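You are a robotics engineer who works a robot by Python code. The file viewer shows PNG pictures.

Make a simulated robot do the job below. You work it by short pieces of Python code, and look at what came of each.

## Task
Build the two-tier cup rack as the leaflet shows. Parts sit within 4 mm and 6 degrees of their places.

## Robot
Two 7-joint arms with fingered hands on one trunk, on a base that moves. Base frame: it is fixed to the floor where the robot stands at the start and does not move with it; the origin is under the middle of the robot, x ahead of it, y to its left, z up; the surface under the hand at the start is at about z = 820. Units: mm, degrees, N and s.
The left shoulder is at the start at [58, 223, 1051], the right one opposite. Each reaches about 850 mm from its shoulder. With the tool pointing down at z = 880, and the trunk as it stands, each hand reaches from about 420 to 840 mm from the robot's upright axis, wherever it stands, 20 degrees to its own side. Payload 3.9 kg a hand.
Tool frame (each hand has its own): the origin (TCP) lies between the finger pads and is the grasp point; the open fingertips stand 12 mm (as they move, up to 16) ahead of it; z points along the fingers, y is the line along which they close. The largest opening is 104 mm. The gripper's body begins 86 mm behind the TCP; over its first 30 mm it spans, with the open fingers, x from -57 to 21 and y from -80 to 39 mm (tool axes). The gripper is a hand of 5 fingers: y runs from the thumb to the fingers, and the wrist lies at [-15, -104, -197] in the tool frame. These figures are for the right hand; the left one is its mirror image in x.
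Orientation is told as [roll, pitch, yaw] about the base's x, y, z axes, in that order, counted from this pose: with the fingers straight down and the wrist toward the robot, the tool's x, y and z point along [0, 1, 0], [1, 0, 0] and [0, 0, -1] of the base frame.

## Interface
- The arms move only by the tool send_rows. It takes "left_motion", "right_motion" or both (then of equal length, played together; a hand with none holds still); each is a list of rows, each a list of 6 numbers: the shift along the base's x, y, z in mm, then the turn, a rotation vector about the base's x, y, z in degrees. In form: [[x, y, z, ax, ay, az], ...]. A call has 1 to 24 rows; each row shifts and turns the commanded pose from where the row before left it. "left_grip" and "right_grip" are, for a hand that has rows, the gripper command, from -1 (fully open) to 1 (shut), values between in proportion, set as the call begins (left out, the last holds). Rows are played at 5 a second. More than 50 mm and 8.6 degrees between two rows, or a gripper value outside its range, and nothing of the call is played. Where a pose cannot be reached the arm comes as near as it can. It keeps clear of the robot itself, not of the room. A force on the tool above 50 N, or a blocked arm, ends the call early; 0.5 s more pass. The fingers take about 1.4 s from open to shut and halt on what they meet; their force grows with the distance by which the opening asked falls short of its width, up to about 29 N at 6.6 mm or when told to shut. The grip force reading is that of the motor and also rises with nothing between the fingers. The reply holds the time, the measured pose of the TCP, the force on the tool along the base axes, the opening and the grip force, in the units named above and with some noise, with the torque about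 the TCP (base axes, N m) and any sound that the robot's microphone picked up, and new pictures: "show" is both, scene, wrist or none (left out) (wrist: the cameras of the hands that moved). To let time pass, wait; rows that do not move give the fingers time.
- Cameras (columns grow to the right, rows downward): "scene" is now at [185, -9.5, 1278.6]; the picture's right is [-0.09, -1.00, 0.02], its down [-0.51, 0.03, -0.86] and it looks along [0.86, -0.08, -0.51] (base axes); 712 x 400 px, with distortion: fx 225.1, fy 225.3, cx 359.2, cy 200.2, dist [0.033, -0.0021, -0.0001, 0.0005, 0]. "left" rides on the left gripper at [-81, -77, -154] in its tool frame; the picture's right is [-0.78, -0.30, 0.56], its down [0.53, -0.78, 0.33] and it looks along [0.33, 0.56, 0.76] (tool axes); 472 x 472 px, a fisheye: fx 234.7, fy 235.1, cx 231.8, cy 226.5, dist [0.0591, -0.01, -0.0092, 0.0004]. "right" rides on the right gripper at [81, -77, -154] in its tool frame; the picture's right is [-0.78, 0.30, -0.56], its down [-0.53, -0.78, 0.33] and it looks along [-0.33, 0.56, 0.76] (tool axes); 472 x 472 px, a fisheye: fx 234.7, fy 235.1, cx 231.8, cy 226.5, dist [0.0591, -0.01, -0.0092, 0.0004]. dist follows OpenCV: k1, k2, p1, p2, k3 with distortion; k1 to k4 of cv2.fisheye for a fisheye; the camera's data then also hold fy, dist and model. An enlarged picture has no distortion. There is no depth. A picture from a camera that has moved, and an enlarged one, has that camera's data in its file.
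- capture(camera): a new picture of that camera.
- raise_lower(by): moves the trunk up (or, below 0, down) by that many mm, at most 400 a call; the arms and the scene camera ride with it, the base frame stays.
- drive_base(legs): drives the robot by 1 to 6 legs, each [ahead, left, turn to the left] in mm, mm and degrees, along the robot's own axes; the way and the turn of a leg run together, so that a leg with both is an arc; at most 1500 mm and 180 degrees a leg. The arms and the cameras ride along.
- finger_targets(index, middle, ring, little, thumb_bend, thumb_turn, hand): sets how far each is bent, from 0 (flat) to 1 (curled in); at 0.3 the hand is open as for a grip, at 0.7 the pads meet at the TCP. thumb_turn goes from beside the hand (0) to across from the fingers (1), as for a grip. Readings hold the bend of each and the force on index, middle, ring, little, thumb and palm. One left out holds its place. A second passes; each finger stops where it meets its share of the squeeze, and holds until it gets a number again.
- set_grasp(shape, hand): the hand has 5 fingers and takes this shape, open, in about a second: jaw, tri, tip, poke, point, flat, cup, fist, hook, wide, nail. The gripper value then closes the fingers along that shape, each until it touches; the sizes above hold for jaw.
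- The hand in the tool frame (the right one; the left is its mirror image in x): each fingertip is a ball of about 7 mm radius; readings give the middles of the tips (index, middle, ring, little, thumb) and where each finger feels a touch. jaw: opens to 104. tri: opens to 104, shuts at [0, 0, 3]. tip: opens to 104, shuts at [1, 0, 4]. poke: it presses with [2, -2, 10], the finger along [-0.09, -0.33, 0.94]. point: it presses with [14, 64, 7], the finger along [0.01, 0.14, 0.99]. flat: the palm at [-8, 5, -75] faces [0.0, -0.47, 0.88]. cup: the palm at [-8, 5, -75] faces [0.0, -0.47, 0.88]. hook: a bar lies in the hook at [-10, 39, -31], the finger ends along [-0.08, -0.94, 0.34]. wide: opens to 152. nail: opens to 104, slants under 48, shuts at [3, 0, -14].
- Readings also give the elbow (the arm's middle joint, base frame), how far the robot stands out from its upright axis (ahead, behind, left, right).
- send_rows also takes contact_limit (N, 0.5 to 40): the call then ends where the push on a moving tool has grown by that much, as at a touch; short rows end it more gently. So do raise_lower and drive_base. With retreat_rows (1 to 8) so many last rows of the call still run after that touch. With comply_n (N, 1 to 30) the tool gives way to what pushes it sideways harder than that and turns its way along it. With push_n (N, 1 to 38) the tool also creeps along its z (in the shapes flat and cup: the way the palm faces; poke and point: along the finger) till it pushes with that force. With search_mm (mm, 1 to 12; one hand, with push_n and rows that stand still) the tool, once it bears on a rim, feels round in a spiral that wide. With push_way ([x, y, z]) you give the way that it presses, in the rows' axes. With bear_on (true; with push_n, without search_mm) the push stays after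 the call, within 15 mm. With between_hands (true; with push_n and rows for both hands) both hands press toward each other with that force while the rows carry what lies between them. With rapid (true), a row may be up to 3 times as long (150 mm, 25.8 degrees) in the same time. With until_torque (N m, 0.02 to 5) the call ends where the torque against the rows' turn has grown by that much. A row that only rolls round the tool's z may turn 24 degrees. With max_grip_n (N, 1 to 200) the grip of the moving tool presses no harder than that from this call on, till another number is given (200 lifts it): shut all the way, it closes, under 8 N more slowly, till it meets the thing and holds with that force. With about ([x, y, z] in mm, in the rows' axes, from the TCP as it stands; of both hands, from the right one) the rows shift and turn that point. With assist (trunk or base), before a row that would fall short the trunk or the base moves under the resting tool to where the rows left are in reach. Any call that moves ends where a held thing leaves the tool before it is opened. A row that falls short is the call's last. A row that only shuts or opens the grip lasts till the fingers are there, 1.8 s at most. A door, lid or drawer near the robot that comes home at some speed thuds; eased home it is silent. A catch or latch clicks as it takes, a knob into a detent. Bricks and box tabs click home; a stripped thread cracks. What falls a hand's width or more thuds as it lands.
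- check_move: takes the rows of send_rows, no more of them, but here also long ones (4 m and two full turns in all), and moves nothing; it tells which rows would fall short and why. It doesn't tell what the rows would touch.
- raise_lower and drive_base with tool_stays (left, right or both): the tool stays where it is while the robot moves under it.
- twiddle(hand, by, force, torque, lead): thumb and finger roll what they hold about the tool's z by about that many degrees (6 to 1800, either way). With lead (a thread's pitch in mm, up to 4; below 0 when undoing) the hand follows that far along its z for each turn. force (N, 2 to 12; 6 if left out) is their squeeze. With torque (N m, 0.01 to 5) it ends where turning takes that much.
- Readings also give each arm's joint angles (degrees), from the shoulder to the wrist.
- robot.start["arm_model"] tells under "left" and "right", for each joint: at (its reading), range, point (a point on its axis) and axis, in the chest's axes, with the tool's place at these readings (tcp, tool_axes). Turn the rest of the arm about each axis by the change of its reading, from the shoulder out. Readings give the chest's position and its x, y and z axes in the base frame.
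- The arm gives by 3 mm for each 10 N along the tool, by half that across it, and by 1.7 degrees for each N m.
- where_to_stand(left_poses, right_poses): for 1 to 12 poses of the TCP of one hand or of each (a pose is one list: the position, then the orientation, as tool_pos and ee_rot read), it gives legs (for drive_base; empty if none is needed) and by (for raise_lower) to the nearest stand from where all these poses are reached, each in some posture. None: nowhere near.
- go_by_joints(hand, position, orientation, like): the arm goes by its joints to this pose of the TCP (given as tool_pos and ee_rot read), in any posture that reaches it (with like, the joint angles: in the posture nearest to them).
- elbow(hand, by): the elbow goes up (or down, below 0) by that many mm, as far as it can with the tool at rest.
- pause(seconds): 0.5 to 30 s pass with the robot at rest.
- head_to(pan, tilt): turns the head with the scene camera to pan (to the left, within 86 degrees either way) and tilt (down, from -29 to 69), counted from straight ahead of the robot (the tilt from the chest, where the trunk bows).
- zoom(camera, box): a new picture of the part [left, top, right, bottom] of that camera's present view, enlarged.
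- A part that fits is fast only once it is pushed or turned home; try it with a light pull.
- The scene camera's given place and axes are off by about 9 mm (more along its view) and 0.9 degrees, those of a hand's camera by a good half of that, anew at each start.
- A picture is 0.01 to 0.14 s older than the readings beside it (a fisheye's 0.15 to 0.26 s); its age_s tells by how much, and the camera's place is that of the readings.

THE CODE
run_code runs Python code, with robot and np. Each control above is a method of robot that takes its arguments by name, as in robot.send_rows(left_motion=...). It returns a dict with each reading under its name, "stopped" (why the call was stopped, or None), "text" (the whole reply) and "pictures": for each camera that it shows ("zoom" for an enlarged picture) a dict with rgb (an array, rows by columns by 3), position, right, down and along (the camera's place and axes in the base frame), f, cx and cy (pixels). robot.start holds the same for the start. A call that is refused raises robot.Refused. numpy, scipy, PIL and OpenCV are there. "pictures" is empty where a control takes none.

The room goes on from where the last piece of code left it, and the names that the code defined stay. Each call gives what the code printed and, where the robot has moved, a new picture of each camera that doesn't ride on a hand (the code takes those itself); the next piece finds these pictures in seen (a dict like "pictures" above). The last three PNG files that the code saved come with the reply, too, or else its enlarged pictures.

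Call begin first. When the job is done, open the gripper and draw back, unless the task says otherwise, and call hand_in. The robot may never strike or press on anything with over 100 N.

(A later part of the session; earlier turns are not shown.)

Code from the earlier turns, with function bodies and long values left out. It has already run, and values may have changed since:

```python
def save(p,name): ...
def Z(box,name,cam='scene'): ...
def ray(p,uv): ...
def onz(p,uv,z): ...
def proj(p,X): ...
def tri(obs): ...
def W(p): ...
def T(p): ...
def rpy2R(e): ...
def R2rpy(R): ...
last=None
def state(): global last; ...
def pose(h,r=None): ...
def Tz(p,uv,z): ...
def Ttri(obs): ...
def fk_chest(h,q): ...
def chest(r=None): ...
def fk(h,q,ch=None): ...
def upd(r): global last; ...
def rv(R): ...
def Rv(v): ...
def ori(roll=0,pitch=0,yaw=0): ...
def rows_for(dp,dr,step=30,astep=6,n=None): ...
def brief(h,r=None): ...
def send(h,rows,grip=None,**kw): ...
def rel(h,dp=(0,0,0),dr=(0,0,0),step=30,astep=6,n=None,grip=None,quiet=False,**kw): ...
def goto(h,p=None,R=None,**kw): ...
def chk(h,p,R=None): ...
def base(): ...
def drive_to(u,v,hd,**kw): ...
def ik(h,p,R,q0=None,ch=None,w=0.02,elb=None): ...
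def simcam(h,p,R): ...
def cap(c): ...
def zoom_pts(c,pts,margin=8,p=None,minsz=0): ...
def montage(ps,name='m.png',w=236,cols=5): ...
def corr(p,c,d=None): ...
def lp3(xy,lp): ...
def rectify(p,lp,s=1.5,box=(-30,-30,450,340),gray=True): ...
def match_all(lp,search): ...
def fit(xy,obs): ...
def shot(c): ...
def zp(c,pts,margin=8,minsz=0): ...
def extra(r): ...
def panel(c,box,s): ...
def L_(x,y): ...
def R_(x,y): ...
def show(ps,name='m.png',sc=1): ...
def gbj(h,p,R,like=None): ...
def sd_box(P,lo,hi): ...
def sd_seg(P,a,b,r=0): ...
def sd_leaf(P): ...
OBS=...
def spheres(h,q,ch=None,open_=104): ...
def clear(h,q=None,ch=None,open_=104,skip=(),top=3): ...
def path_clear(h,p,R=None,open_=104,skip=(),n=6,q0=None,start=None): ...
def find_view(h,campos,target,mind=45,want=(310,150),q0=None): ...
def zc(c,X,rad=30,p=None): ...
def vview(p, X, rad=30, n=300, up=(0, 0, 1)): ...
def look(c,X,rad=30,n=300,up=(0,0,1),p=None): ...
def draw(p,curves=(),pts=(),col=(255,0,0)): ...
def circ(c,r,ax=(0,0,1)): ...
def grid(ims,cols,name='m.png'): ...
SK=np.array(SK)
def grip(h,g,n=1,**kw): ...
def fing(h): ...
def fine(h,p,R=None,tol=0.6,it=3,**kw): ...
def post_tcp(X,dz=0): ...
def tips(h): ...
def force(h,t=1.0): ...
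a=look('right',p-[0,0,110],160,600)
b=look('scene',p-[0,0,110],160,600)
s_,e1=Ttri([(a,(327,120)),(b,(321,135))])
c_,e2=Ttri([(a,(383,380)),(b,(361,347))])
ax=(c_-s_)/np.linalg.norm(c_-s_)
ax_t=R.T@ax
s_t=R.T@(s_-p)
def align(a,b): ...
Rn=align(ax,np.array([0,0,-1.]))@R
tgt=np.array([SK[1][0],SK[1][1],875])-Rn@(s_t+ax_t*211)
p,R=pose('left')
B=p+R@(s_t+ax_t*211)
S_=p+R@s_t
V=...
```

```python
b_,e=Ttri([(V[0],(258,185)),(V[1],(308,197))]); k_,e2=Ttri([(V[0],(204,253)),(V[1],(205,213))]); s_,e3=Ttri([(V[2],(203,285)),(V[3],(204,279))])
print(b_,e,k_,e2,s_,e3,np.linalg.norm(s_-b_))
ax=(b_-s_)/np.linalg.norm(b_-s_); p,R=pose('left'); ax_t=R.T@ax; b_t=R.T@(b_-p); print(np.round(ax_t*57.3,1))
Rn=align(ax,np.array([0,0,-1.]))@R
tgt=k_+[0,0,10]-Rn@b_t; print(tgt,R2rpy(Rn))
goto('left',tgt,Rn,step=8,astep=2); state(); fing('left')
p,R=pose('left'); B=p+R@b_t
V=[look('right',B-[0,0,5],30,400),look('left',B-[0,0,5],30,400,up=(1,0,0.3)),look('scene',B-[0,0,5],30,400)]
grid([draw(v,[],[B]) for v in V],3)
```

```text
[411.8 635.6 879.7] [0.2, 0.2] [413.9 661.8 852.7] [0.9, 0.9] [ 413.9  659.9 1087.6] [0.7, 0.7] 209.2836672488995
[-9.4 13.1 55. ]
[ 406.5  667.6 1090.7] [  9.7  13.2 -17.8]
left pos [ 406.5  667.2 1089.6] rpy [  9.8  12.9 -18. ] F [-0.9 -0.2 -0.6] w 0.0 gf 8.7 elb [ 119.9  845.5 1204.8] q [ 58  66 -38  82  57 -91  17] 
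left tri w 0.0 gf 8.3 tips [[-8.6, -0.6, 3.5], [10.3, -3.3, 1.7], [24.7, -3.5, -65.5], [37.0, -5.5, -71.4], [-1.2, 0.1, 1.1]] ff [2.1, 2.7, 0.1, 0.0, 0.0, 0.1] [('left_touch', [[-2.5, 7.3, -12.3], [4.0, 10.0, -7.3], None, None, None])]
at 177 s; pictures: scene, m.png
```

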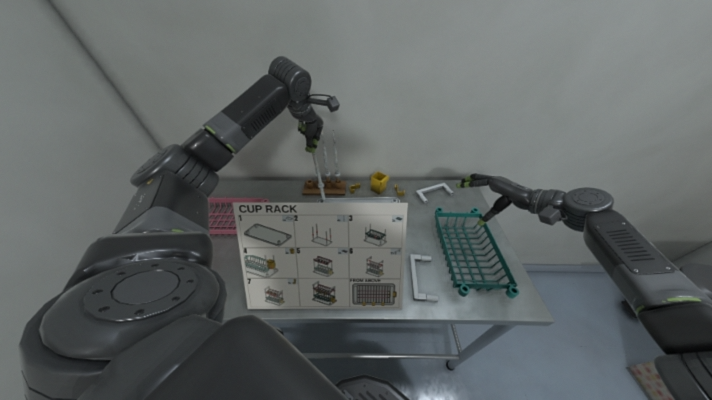

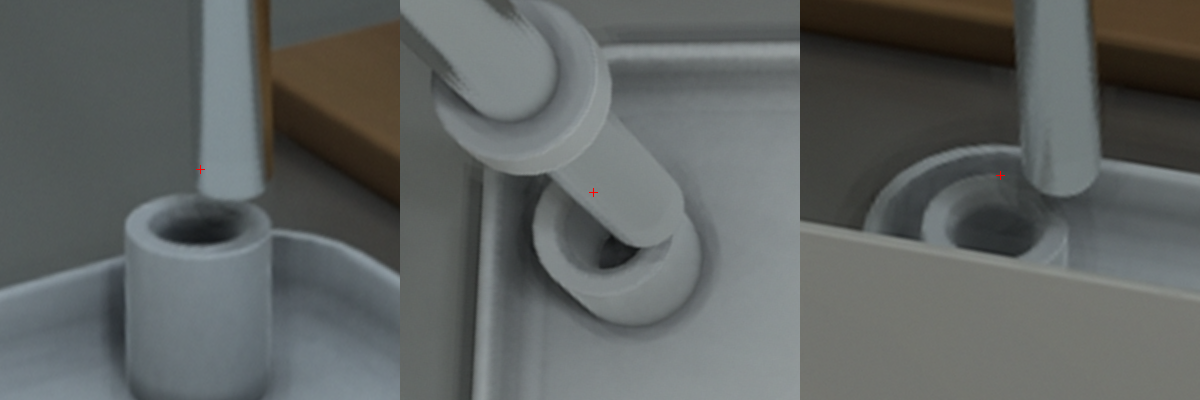

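```python
b_,e=Ttri([(V[0],(232,188)),(V[1],(246,209)),(V[2],(260,175))]); k_,e2=Ttri([(V[0],(198,223)),(V[1],(203,228)),(V[2],(196,222))])
print(b_,e,k_,e2)
d=k_-b_; rel('left',[d[0],d[1],-3],step=5); state(); fing('left')
B=k_+[0,0,5]
V=[look('right',B,30,400),look('left',B,30,400,up=(1,0,0.3)),look('scene',B,30,400)]
grid(V,3)
```

```text
[413.8 652.3 863.4] [1.2, 1.7, 1.3] [412.9 661.2 853.6] [1.5, 1.5, 0.6]
left pos [ 406.1  677.3 1087.3] rpy [  9.7  13.1 -17.9] F [ 0.1 -0.4 -0.2] w 0.0 gf 8.3 elb [ 115.6  852.5 1206.6] q [ 57  67 -37  83  58 -90  17] 
left tri w 0.0 gf 8.2 tips [[-8.6, -0.6, 3.5], [10.3, -3.3, 1.7], [24.7, -3.5, -65.5], [37.0, -5.5, -71.4], [-1.2, 0.1, 1.1]] ff [2.0, 2.6, 0.1, 0.0, 0.0, 0.1] [('left_touch', [[-2.6, 6.9, -12.4], [2.7, 9.8, -7.2], None, None, None])]
at 179 s; pictures: scene, m.png
```

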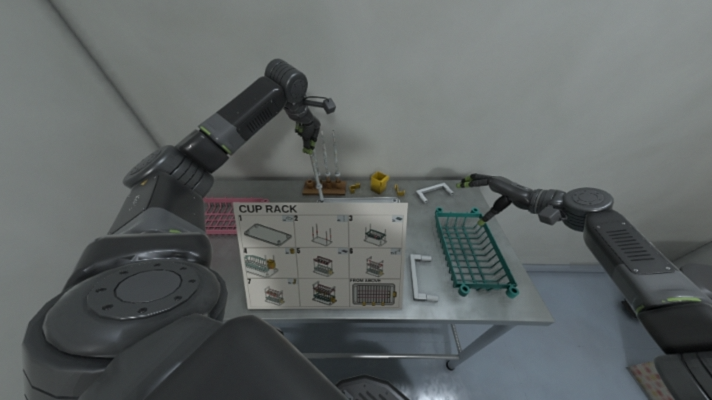

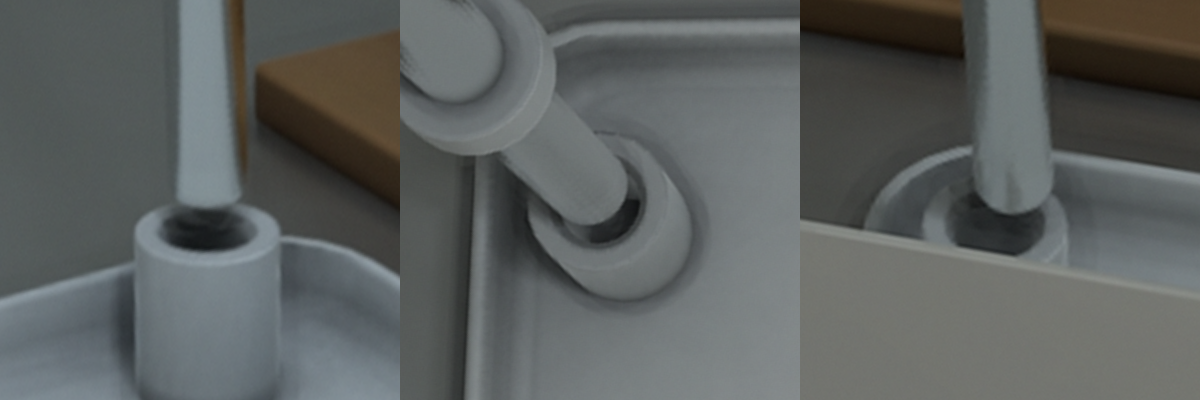

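```python
rel('left',[1.5,2.3,-2],step=5)
rel('left',[0,0,-11],step=2,contact_limit=2.5); state(); fing('left')
S_=np.array([k_[0],k_[1],1055])
V=[look('right',B,30,400),look('scene',B,30,400),look('right',S_,30,400),look('scene',S_,30,400)]
grid([draw(v,[np.array([k_,k_+[0,0,260]])]) for v in V],4)
```

```text
left pos [ 406.6  678.1 1083.8] rpy [  9.7  13.  -18. ] F [-0.4 -0.1 -0.6] w 0.0 gf 8.9 elb [ 113.7  854.1 1207.3] q [ 57  68 -37  82  58 -90  16] 
  >> stopped in row 5 (left hand): the force on the tool changed by as much as was asked; the commanded pose now lies on the row's line, as far along as the tool got
left pos [ 406.8  678.6 1079.2] rpy [  9.7  13.  -18. ] F [ 0.6 -0.5  0.2] w 0.0 gf 9.2 elb [ 112.8  853.3 1207.7] q [ 56  68 -37  82  58 -89  16] STOP:stopped in row 5 (left hand): the force on the tool changed by as much as was asked; the commanded pose now lies on the row's line, as far along as the tool got
left tri w 0.0 gf 11.2 tips [[-8.6, -0.6, 3.5], [8.9, -1.8, 1.6], [24.7, -3.5, -65.5], [37.0, -5.5, -71.4], [-1.2, 0.1, 1.1]] ff [6.5, 6.6, 0.0, 0.0, 0.0, 0.0] [('left_touch', [[-3.7, 6.8, -12.1], [3.1, 10.4, -7.0], None, None, None])]
at 181 s; pictures: scene, m.png
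```

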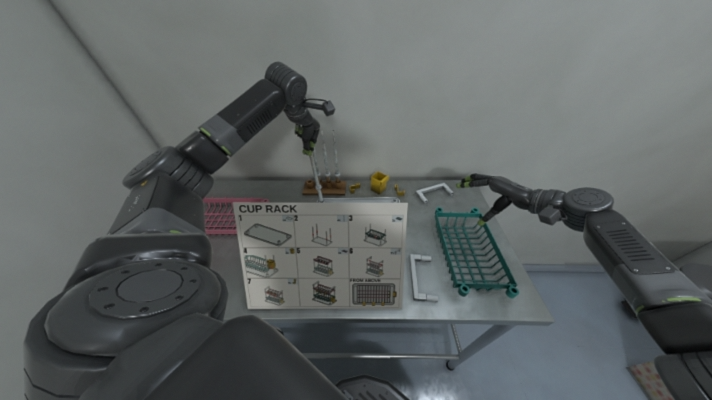

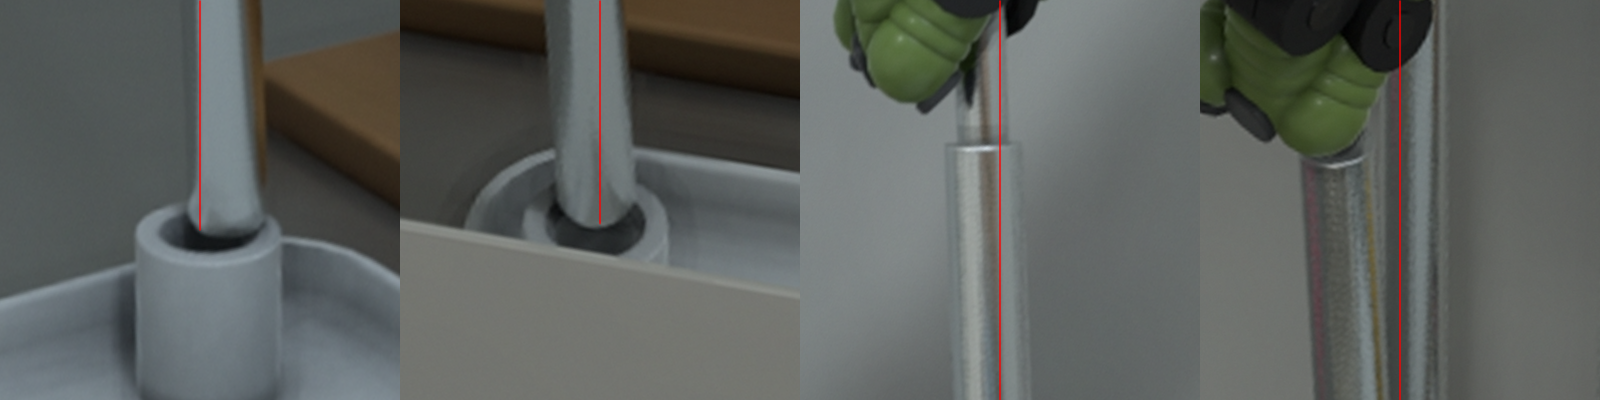

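```python
rel('left',[-4,-1.5,0.5],step=2)
rel('left',[0,0,-8],step=2,contact_limit=3); state(); fing('left')
V=[look('right',B,30,400),look('scene',B,30,400),look('right',S_,30,400),look('scene',S_,30,400)]
grid([draw(v,[np.array([k_,k_+[0,0,260]])]) for v in V],4)
```

```text
left pos [ 403.7  676.7 1080.2] rpy [  9.7  13.  -17.9] F [ 0.4 -0.6  0.1] w 0.0 gf 8.2 elb [ 114.7  856.6 1208.8] q [ 56  68 -37  83  58 -89  17] 
left pos [ 404.   678.  1072.6] rpy [  9.7  12.9 -17.9] F [ 0.8  0.6 -0.3] w 0.0 gf 11.5 elb [ 112.6  855.9 1203.3] q [ 55  68 -37  83  58 -88  17] 
left tri w 0.0 gf 8.6 tips [[-8.5, -1.2, 3.3], [10.0, -1.0, 3.1], [24.7, -5.3, -64.6], [37.2, -6.5, -68.3], [-2.0, 1.2, 1.2]] ff [2.2, 2.0, 0.0, 0.1, 0.1, 0.1] [('left_touch', [[-4.3, 8.1, -11.3], [2.6, 10.5, -9.3], None, None, None])]
at 184 s; pictures: scene, m.png
```

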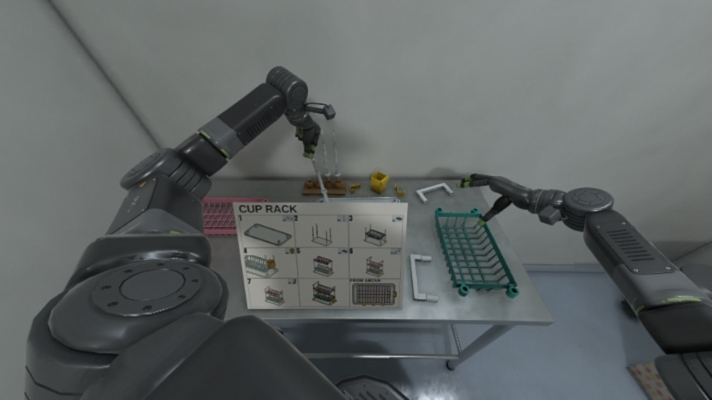

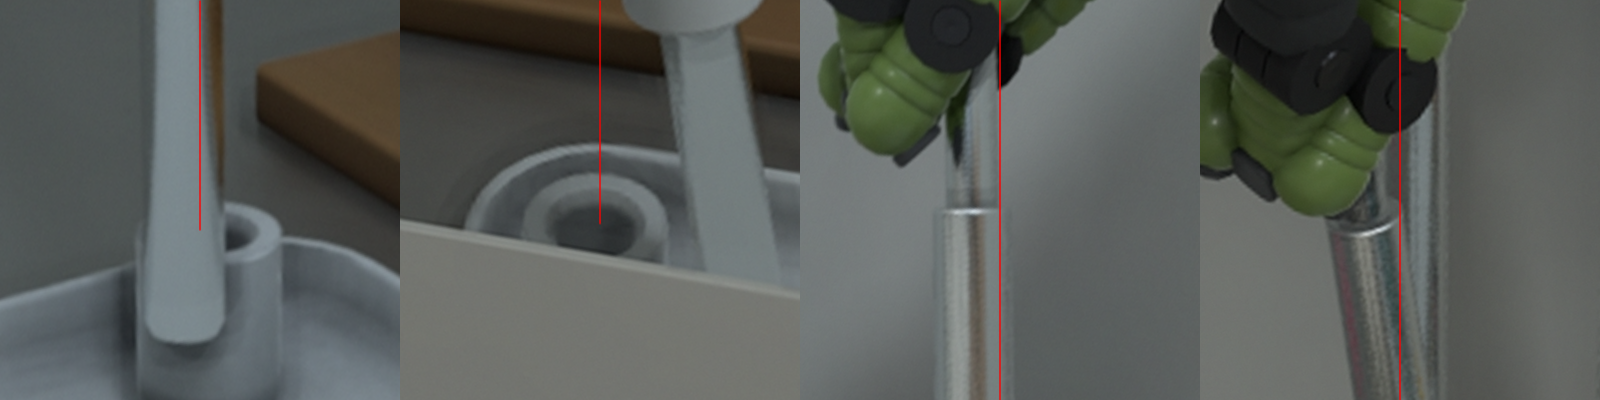

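```python
rel('left',[0,0,16],step=4); state(); fing('left')
B=np.array([395,635,862.]); S_=np.array([412,671,1073.])
V=[look('right',B,40,400),look('left',B,40,400,up=(1,0,0.3)),look('scene',B,40,400),look('right',S_+[0,0,15],45,400),look('left',S_+[0,0,15],45,400),look('scene',S_+[0,0,15],45,400)]
grid(V,3)
```

```text
left pos [ 404.   676.6 1087.2] rpy [  9.6  13.  -18.1] F [ 0.   0.4 -0.8] w 0.0 gf 12.1 elb [ 114.6  852.4 1204.2] q [ 57  68 -37  84  58 -90  17] 
left tri w 0.0 gf 11.6 tips [[-8.1, 1.1, 3.3], [9.7, 1.0, 1.9], [24.7, -5.8, -63.1], [35.7, -7.3, -68.4], [-1.3, 1.8, 0.9]] ff [3.8, 4.2, 0.0, 0.0, 0.0, 0.1] [('left_touch', [[-4.8, 11.2, -10.6], [2.6, 14.9, -9.5], None, None, None])]
at 188 s; pictures: scene, m.png
```

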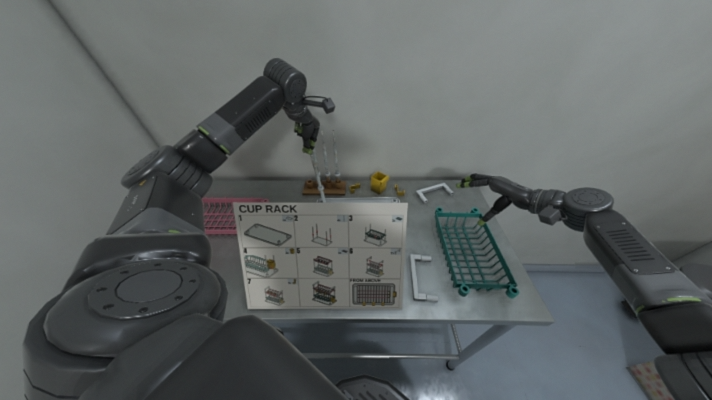

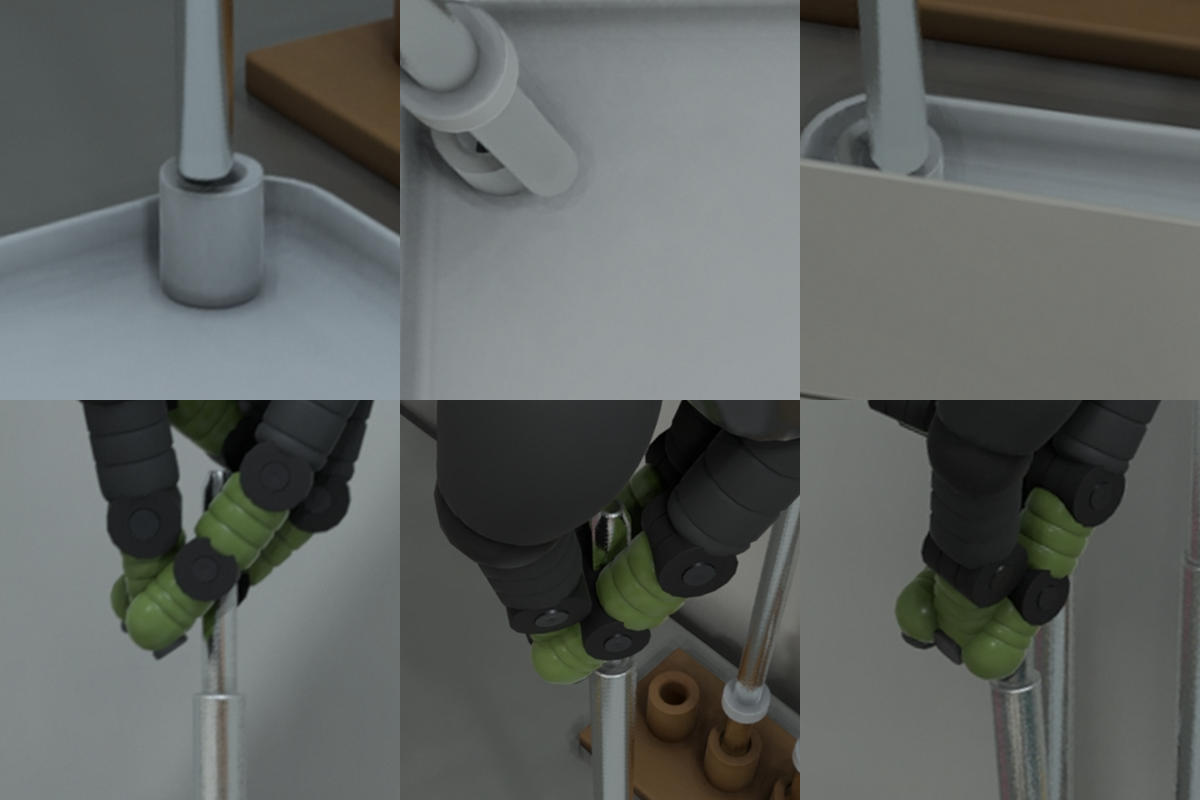

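```python
b_,e=Ttri([(V[0],(206,171)),(V[1],(150,170)),(V[2],(101,155))]); k_,e2=Ttri([(V[0],(211,173)),(V[2],(91,152))]); s_,e3=Ttri([(V[3],(219,295)),(V[4],(213,263)),(V[5],(214,281))])
print(b_,e,k_,e2,s_,e3)
k_=np.array([412.9,661.2,853.6])
ax=(b_-s_)/np.linalg.norm(b_-s_); p,R=pose('left'); b_t=R.T@(b_-p)
Rn=align(ax,np.array([0,0,-1.]))@R
tgt=k_+[0,0,5]-Rn@b_t; print(tgt,R2rpy(Rn))
goto('left',tgt,Rn,step=8,astep=2); state(); fing('left')
B=k_+[0,0,5]
V=[look('right',B,30,400),look('left',B,30,400,up=(1,0,0.3)),look('scene',B,30,400)]
grid(V,3)
```

```text
[403.4 650.6 860.5] [2.6, 5.5, 6.6] [414.4 661.7 852.2] [0.5, 0.5] [ 413.4  667.2 1066.2] [1.3, 0.9, 0.8]
[ 402.4  669.2 1086.4] [ 15.   11.7 -16.8]
left pos [ 401.4  668.8 1087.5] rpy [ 15.   11.8 -16.8] F [-0.   0.1 -1. ] w 0.0 gf 9.6 elb [ 119.7  846.  1206. ] q [ 57  66 -39  87  52 -92  19] 
left tri w 0.0 gf 12.4 tips [[-8.0, -0.2, 3.0], [9.9, -0.8, 2.2], [24.8, -5.6, -60.3], [36.1, -6.6, -66.4], [-1.5, 1.4, 0.7]] ff [2.1, 1.9, 0.0, 0.0, 0.0, 0.0] [('left_touch', [[-3.2, 7.0, -13.7], [1.6, 12.1, -8.6], None, None, None])]
at 191 s; pictures: scene, m.png
```

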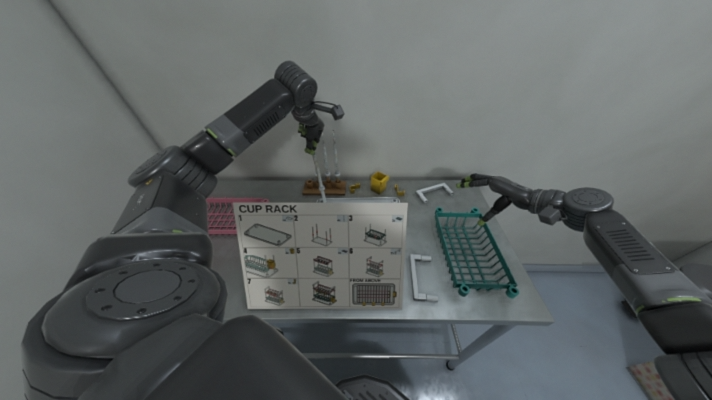

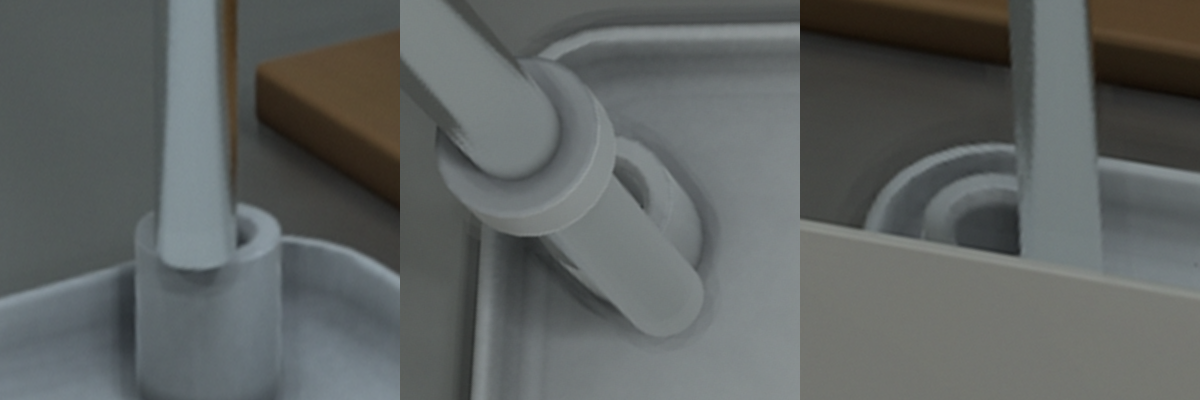

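```python
rel('left',[-8,-10,0],step=5)
rel('left',[0,0,-26],step=4,contact_limit=2)
grip('left',1,n=2,max_grip_n=200); fing('left')
for i in range(4):
    upd(robot.pause(seconds=1)); fing('left')
B=np.array([390,635,835.]); S_=np.array([404,657,1045.])
V=[look('right',B,40,400),look('left',B,40,400,up=(1,0,0.3)),look('right',S_+[0,0,15],45,400),look('scene',S_+[0,0,15],45,400)]
grid(V,4)
```

```text
left pos [ 394.1  658.6 1086.6] rpy [ 15.   11.7 -16.9] F [-0.8  0.6 -0.8] w 0.0 gf 12.2 elb [ 120.2  843.4 1202.3] q [ 57  66 -39  89  52 -93  21] 
left pos [ 393.6  659.8 1060.1] rpy [ 15.   11.7 -16.9] F [ 0.6 -0.9  0.8] w 0.0 gf 12.1 elb [ 111.8  849.9 1194.8] q [ 54  67 -39  89  52 -90  22] 
left tri w 0.0 gf 28.8 tips [[-8.0, 1.3, 3.6], [8.6, 0.3, 1.8], [25.6, -6.0, -58.7], [35.0, -8.5, -65.5], [-0.9, 2.1, 1.7]] ff [1.9, 1.8, 0.1, 0.0, 0.0, 0.0] [('left_touch', [[-2.4, 9.4, -14.2], [1.4, 13.8, -10.5], None, None, None])]
left tri w 0.0 gf 28.4 tips [[-8.3, -1.2, 3.4], [10.1, -1.1, 2.1], [25.2, -6.2, -61.0], [36.6, -6.6, -66.7], [-0.9, 2.1, 1.7]] ff [2.2, 1.4, 0.0, 0.0, 0.0, 0.0] [('left_touch', [[-3.3, 7.2, -15.5], [3.3, 15.2, -14.3], None, None, None])]
left tri w 0.0 gf 28.5 tips [[-8.3, -1.2, 3.4], [9.1, 0.4, 1.7], [24.6, -6.7, -59.9], [36.2, -7.2, -66.9], [-0.9, 2.1, 1.7]] ff [2.1, 1.6, 0.0, 0.0, 0.0, 0.0] [('left_touch', [[-4.2, 8.7, -16.6], [1.9, 16.7, -14.3], None, None, None])]
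left tri w 0.0 gf 29.0 tips [[-7.5, -0.1, 2.9], [9.1, 0.4, 1.7], [24.9, -7.2, -60.0], [36.2, -7.2, -66.9], [-0.4, 3.2, 1.4]] ff [1.8, 1.9, 0.1, 0.0, 0.1, 0.0] [('left_touch', [[-3.9, 11.6, -15.9], [2.2, 17.2, -14.9], None, None, None])]
left tri w 0.0 gf 12.7 tips [[-8.0, 0.1, 1.8], [9.7, -4.8, -0.6], [24.9, -5.2, -64.0], [37.3, -5.9, -68.1], [0.1, 7.3, -1.9]] ff [0.1, 1.9, 0.0, 0.1, 0.0, 0.1] [('left_touch', [None, [6.0, 15.5, -16.5], None, None, None])]
at 203 s; pictures: scene, m.png
```

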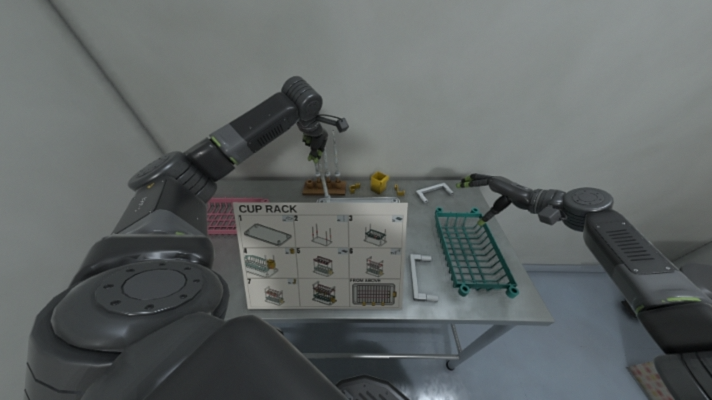

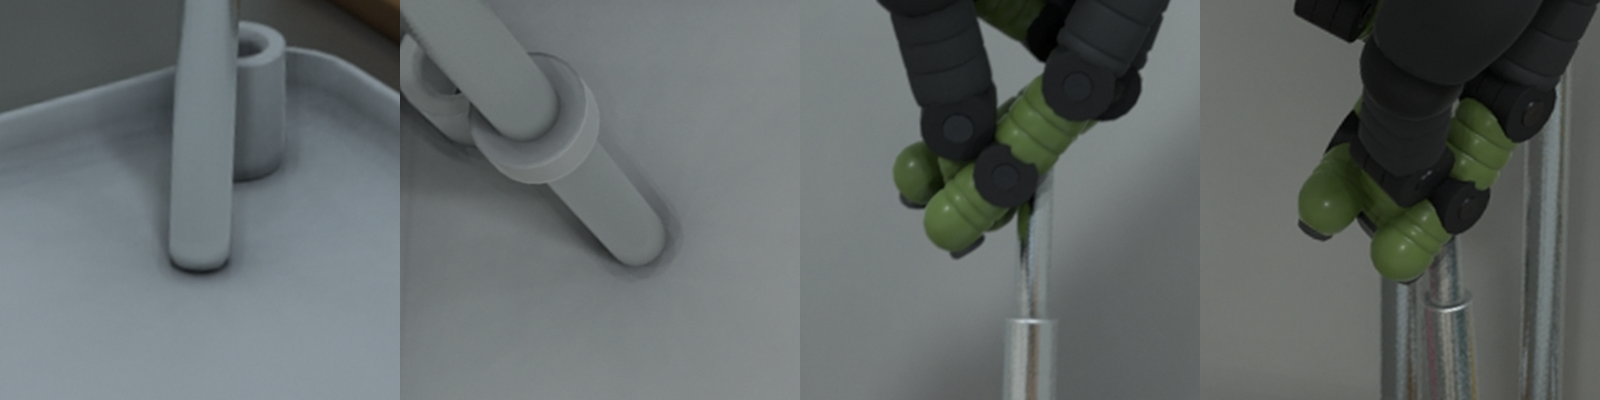

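```python
b_,e=Ttri([(V[0],(199,257)),(V[1],(237,240))]); s_,e3=Ttri([(V[2],(230,319)),(V[3],(248,299))])
p,R=pose('left'); ax=(b_-s_)/np.linalg.norm(b_-s_); print(b_,e,s_,e3,R.T@(s_-p),R.T@(s_-ax*51-p),ax*57.3)
rel('left',ax*24+np.array([0,-6,0]),step=8,contact_limit=8); fing('left')
B=np.array([390,635,835.]); S_=np.array([404,650,1035.])
V=[look('right',B,40,400),look('right',S_+[0,0,15],45,400),look('left',S_+[0,0,15],45,400),look('scene',S_+[0,0,15],45,400)]
grid(V,4)
```

```text
[384.4 628.  826.6] [1.0, 1.0] [ 404.9  645.7 1034.1] [0.2, 0.2] [-15.7  20.1  18.9] [  2.6  13.2 -28.2] [ -5.6  -4.8 -56.8]
left pos [ 391.3  650.8 1038.3] rpy [ 14.9  11.8 -16.9] F [ 0.2 -0.1  1.5] w 0.0 gf 29.2 elb [ 112.2  849.5 1189. ] q [ 51  66 -40  89  50 -88  24] 
left tri w 0.0 gf 29.2 tips [[-8.0, -0.7, 1.9], [9.5, -6.0, -0.4], [25.1, -6.3, -63.1], [36.3, -6.5, -68.9], [-1.5, 8.3, -1.9]] ff [0.4, 0.6, 0.0, 0.0, 0.0, 0.1] [('left_touch', [None, [5.1, 23.3, -42.6], None, None, None])]
at 207 s; pictures: scene, m.png
```

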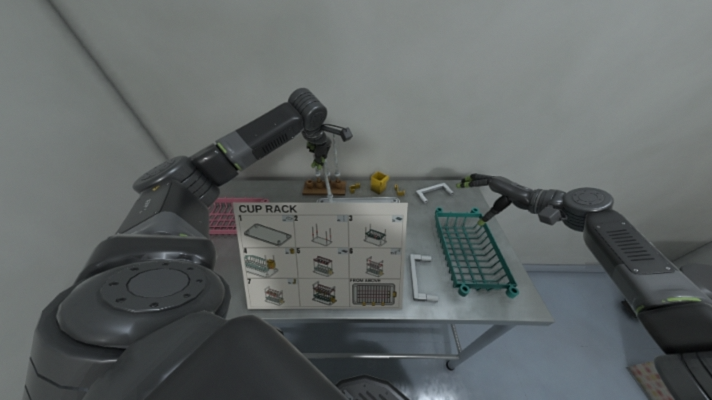

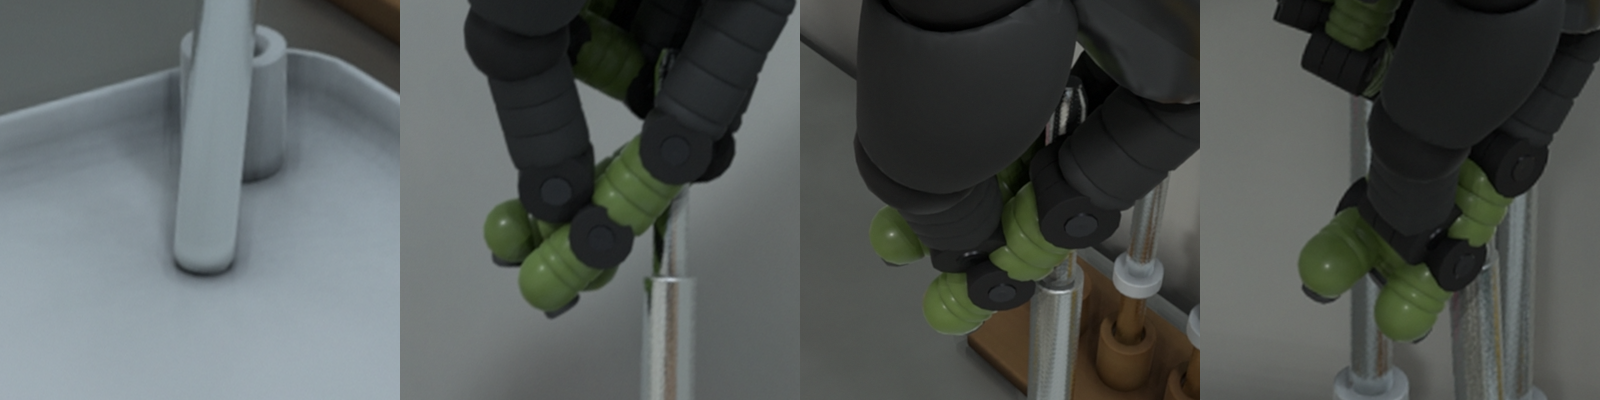

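```python
s_,e3=Ttri([(V[1],(270,279)),(V[2],(254,287))]); t_,e4=Ttri([(V[1],(268,49)),(V[2],(272,82))])
b_=Tz(V[0],(204,260),826.6)[0]
p,R=pose('left'); ax=(b_-s_)/np.linalg.norm(b_-s_); print(b_,s_,e3,t_,e4,'tool',R.T@(s_-p),R.T@(t_-p),R.T@(s_-ax*51-p),ax*57.3,R.T@ax*57.3)
print(last['left_bend'])
grid([look('right',p+[0,0,40],70,600),look('left',p+[0,0,40],50,600)],2)
```

```text
[385.6 626.2 826.6] [ 407.8  632.  1033.3] [2.9, 2.9] [ 413.8  638.6 1083.9] [0.8, 0.8] tool [-12.8  21.8  -2.9] [  7.8  15.2 -49.4] [  3.   16.1 -51. ] [ -6.1  -1.6 -56.9] [-17.8   6.4  54.1]
[0.72, 0.74, 1.0, 1.0, 0.71, 1.0]
at 209 s; pictures: m.png
```

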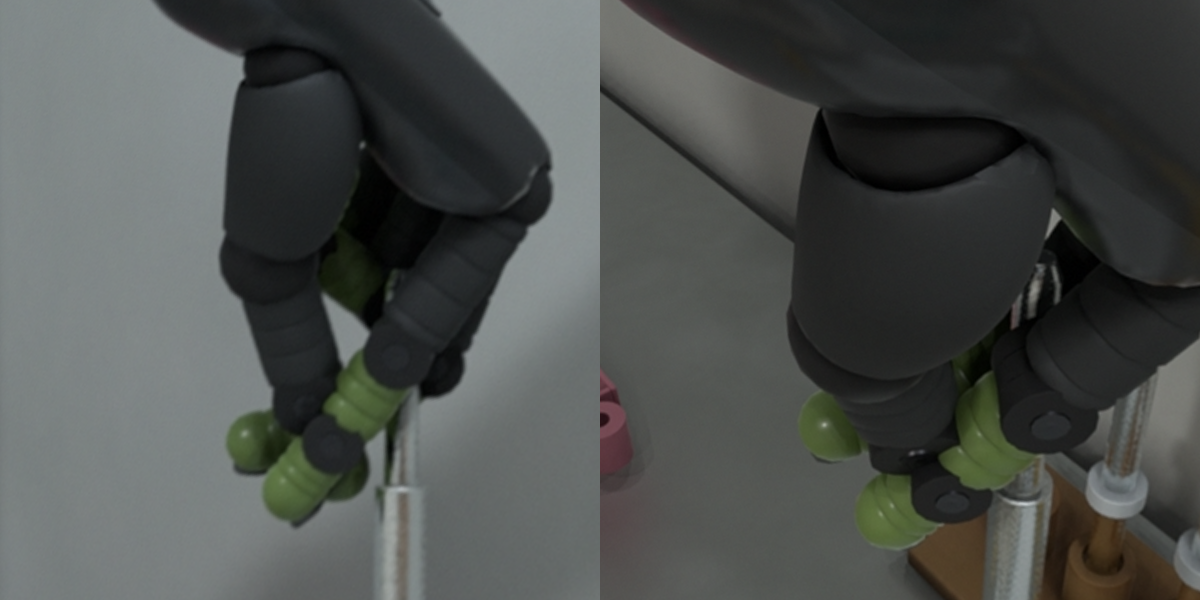

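```python
ax=(b_-t_)/np.linalg.norm(b_-t_); top_t=np.array([5,17,-50.]); top=p+R@top_t
aw=np.array([-0.12,0.08,0.99]); aw/=np.linalg.norm(aw)
Rn=align(R@aw,ax)@R; print(R2rpy(R),R2rpy(Rn))
goto('left',top-Rn@top_t+np.array([-2,-4,0]),Rn,step=3,astep=2,contact_limit=4); fing('left')
rel('left',ax*24,step=2,contact_limit=4); fing('left'); print(force('left',0.5))
p,R=pose('left')
grid([look('right',p+[0,0,40],70,500),look('left',p+[0,0,40],50,500),look('right',b_+[0,0,20],40,500)],3)
```

```text
[ 14.9  11.8 -16.9] [  2.4   9.7 -18. ]
left pos [ 388.7  636.1 1036.4] rpy [  2.5   9.7 -18. ] F [-0.7 -0.7  0.2] w 0.0 gf 29.0 elb [ 104.3  863.8 1192.2] q [ 46  68 -35  89  60 -80  27] 
left tri w 0.0 gf 29.0 tips [[-7.6, -2.4, 1.9], [10.0, -7.6, -3.2], [25.3, -2.5, -64.7], [37.6, -5.7, -69.7], [0.8, 11.0, -3.3]] ff [1.1, 0.1, 0.0, 0.0, 0.0, 0.0] [('left_touch', [[-3.4, 18.9, -36.1], None, None, None, None])]
  >> stopped in row 4 (left hand): the force on the tool changed by as much as was asked; the commanded pose now lies on the row's line, as far along as the tool got
left pos [ 388.2  637.3 1032.8] rpy [  2.4   9.7 -18.1] F [-0.1  0.2  0.4] w 0.0 gf 28.3 elb [ 101.9  864.1 1188.6] q [ 46  68 -34  89  60 -79  27] STOP:stopped in row 4 (left hand): the force on the tool changed by as much as was asked; the commanded pose now lies on the row's line, as far along as the tool got
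left tri w 0.0 gf 28.3 tips [[-8.8, -1.0, 2.8], [9.5, -8.3, -1.0], [25.0, -5.3, -64.8], [36.8, -5.9, -70.6], [-0.5, 10.8, -3.2]] ff [1.1, 0.0, 0.0, 0.1, 0.0, 0.0] [('left_touch', [[-3.4, 17.7, -36.7], None, None, None, None])]
[-0.4  0.1 -0.7]
at 215 s; pictures: scene, m.png
```

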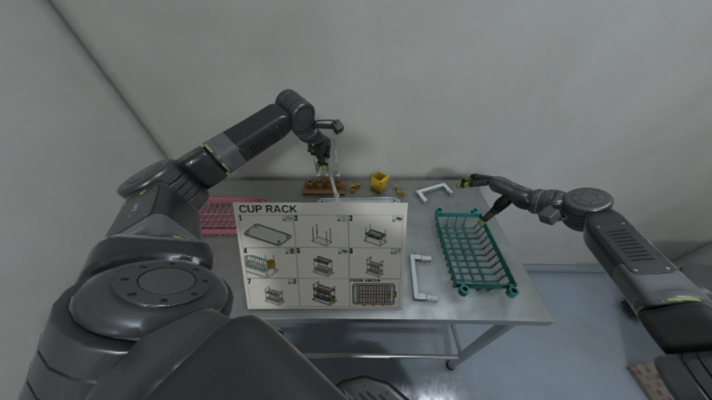

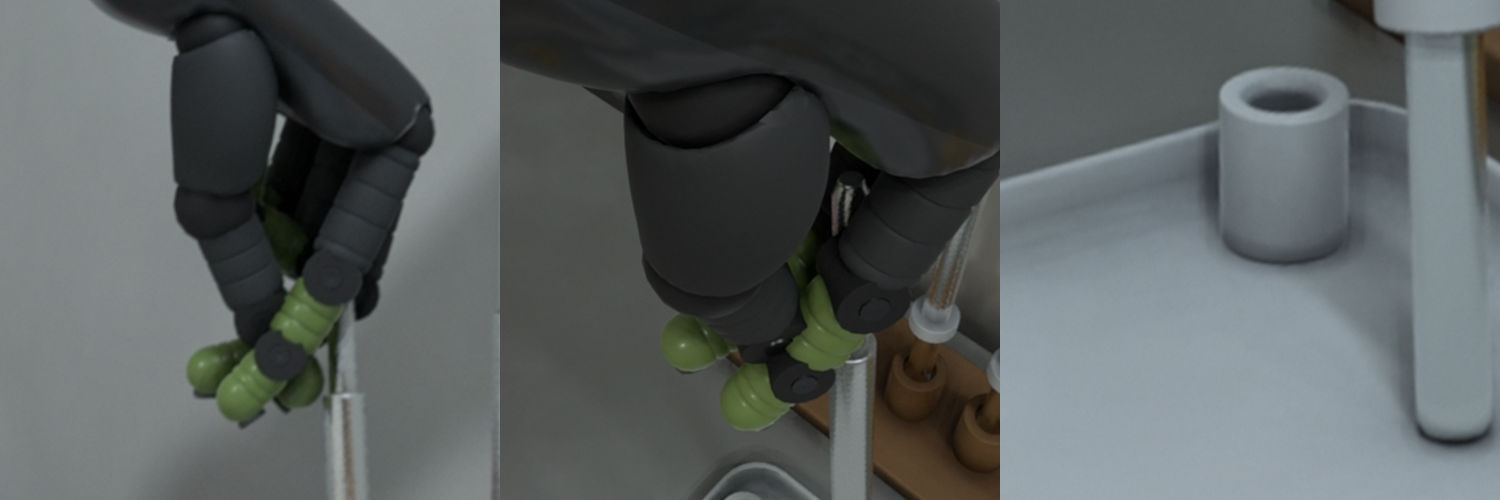

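```python
print(last['left_bend'])
upd(robot.finger_targets(hand='left',thumb_bend=0.58)); extra(last); fing('left'); print(last['left_bend'])
upd(robot.pause(seconds=1)); fing('left'); print(last['left_bend'])
p,R=pose('left')
V=[look('right',p+[10,0,20],50,400),look('left',p+[10,0,20],50,400),look('right',[395,590,835],40,400),look('left',[395,590,835],40,400,up=(1,0,0.3))]
grid(V,4)
```

```text
[0.72, 0.75, 1.0, 1.0, 0.73, 1.0]
left fingers w 0.0 gf 2.9 tips [[-5.4, -11.1, -1.0], [11.9, -18.1, -7.0], [25.3, -3.7, -65.1], [36.8, -6.2, -70.1], [2.2, 0.8, -3.5]] ff [5.7, 0.2, 0.0, 0.1, 0.0, 0.0] [('left_touch', [[-2.1, 12.7, -36.6], None, None, None, None])]
[0.75, 0.78, 1.0, 1.0, 0.65, 1.0]
left fingers w 0.0 gf 2.4 tips [[-4.2, -12.8, -2.0], [11.4, -18.5, -8.6], [25.3, -3.7, -65.1], [36.8, -6.2, -70.1], [2.2, 0.8, -3.5]] ff [2.7, 2.2, 0.0, 0.0, 0.0, 0.0] [('left_touch', [[-3.3, 14.1, -38.1], [3.8, 17.0, -33.6], None, None, None])]
[0.75, 0.79, 1.0, 1.0, 0.65, 1.0]
at 219 s; pictures: scene, m.png
```

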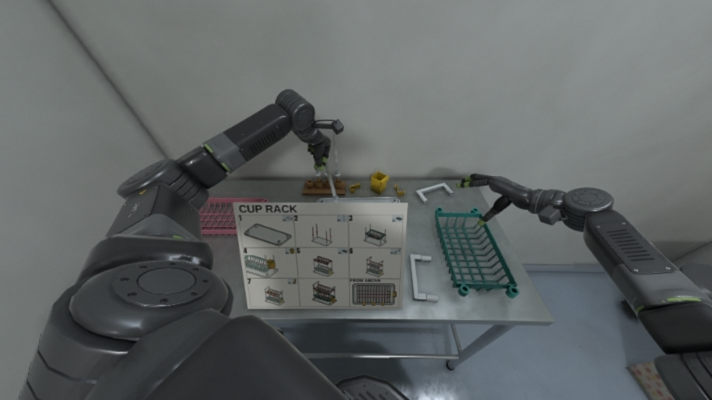

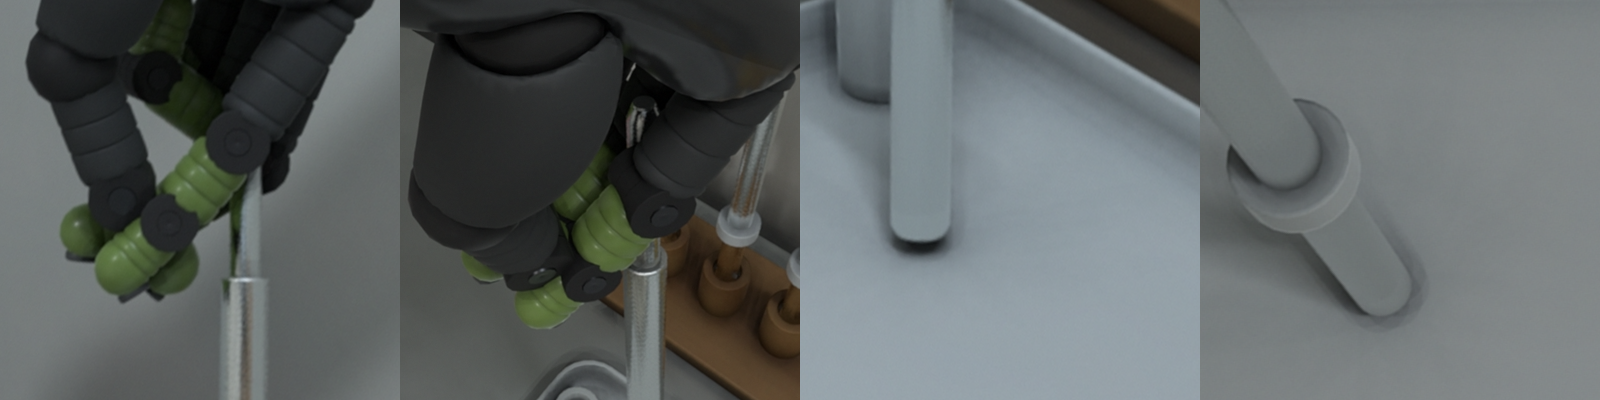

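```python
s_,e3=Ttri([(V[0],(245,279)),(V[1],(246,262))]); b_,e=Ttri([(V[2],(121,229)),(V[3],(184,291))]); print(s_,e3,b_,e,np.linalg.norm(s_-b_))
ax=(b_-s_)/np.linalg.norm(b_-s_); p,R=pose('left'); b_t=R.T@(b_-p); s_t=R.T@(s_-p)
Rn=align(ax,np.array([0,0,-1.]))@R; print(R2rpy(Rn))
rel('left',[0,0,36],step=5); fing('left')
goto('left',k_+[0,0,10]-Rn@b_t,Rn,step=6,astep=1.5); state(); fing('left')
B=k_+[0,0,5]; S_=k_+[0,0,215]
V=[look('right',B,30,400),look('left',B,30,400,up=(1,0,0.3)),look('scene',B,30,400),look('right',S_,30,400),look('left',S_,30,400),look('scene',S_-[0,0,40],30,400)]
grid([draw(v,[np.array([k_,k_+[0,0,250]])]) for v in V],3)
```

```text
[ 402.3  623.1 1035.5] [0.9, 0.9] [377.3 592.7 832.7] [0.5, 0.5] 206.6160104812093
[ 12.8   5.5 -16.5]
left pos [ 387.9  636.1 1071. ] rpy [  2.4   9.7 -18. ] F [ 0.   0.1 -1.1] w 0.0 gf 2.9 elb [ 108.   857.7 1196.5] q [ 50  68 -33  89  61 -85  26] 
left fingers w 0.0 gf 2.9 tips [[-4.2, -12.8, -2.0], [12.0, -19.0, -7.7], [25.3, -3.7, -65.1], [36.8, -6.2, -70.1], [2.2, 0.8, -3.5]] ff [2.6, 2.5, 0.0, 0.0, 0.0, 0.0] [('left_touch', [[-3.1, 13.6, -36.8], [5.0, 17.0, -34.2], None, None, None])]
left pos [ 401.   676.4 1067. ] rpy [ 12.7   5.5 -16.7] F [-0.1 -0.9 -0.6] w 0.0 gf 2.5 elb [  95.3  879.  1205.8] q [ 48  72 -35  93  53 -82  25] 
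left fingers w 0.0 gf 2.1 tips [[-4.2, -12.8, -2.0], [12.0, -19.0, -7.7], [25.3, -3.7, -65.1], [36.8, -6.2, -70.1], [2.2, 0.8, -3.5]] ff [2.6, 2.4, 0.0, 0.1, 0.0, 0.1] [('left_touch', [[-2.8, 13.6, -36.9], [4.2, 17.6, -35.5], None, None, None])]
at 224 s; pictures: scene, m.png
```

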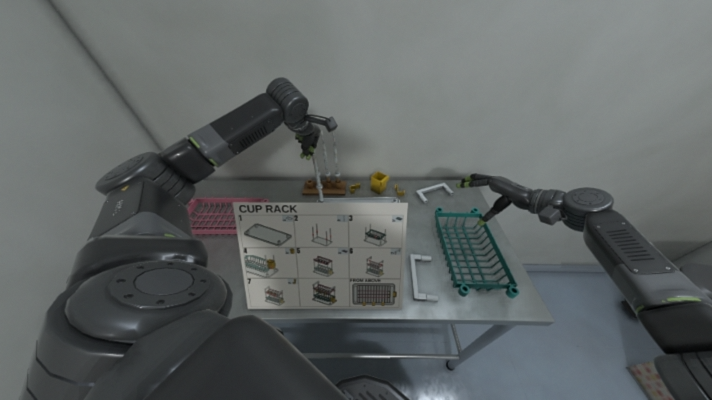

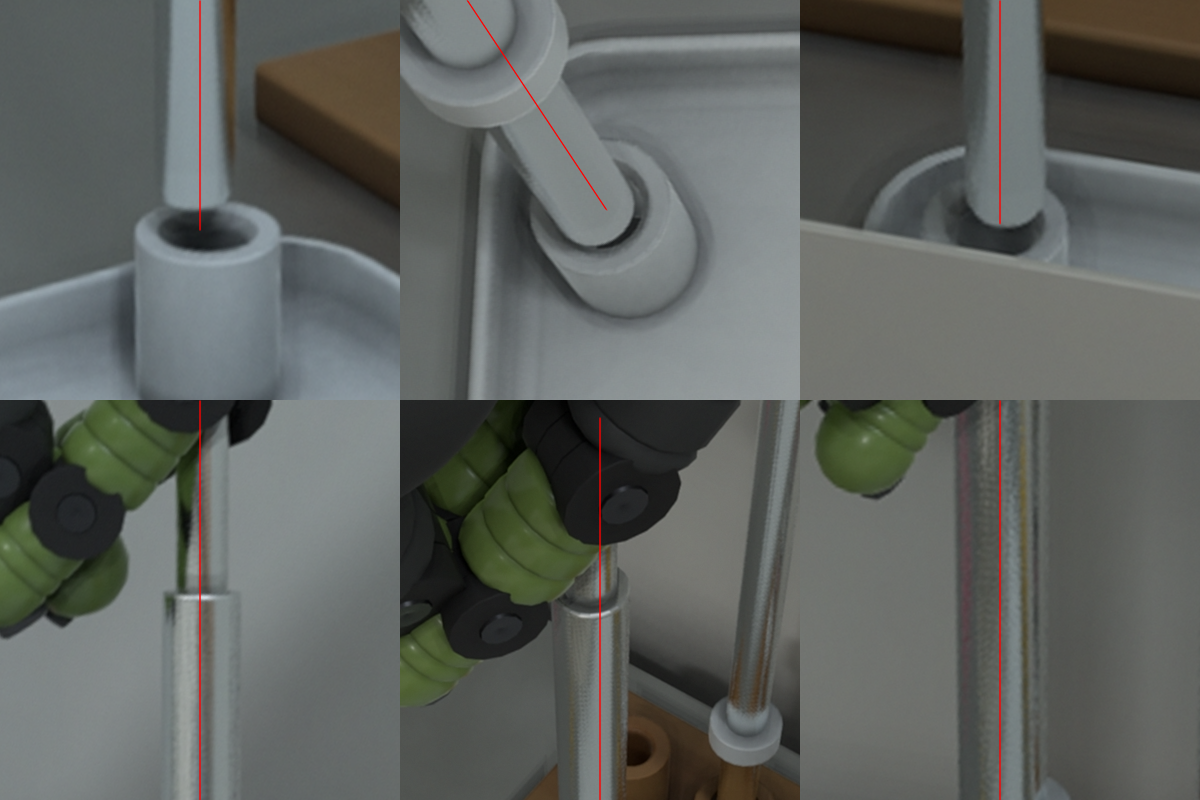

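```python
rel('left',[3.2,1.9,-2],step=2); state(); fing('left')
V=[look('right',B,30,400),look('left',B,30,400,up=(1,0,0.3)),look('scene',B,30,400)]
grid(V,3)
```

```text
left pos [ 403.3  678.  1065.9] rpy [ 12.7   5.6 -16.7] F [-0.5 -0.1 -0.4] w 0.0 gf 1.6 elb [  98.5  878.5 1203.1] q [ 48  72 -35  92  53 -81  25] 
left fingers w 0.0 gf 1.3 tips [[-4.2, -12.8, -2.0], [12.0, -19.0, -7.7], [25.3, -3.7, -65.1], [36.8, -6.2, -70.1], [1.6, 0.1, -3.1]] ff [2.2, 0.6, 0.1, 0.0, 0.0, 0.0] [('left_touch', [[-2.9, 12.0, -36.7], [3.1, 15.9, -33.0], None, None, None])]
at 227 s; pictures: scene, m.png
```

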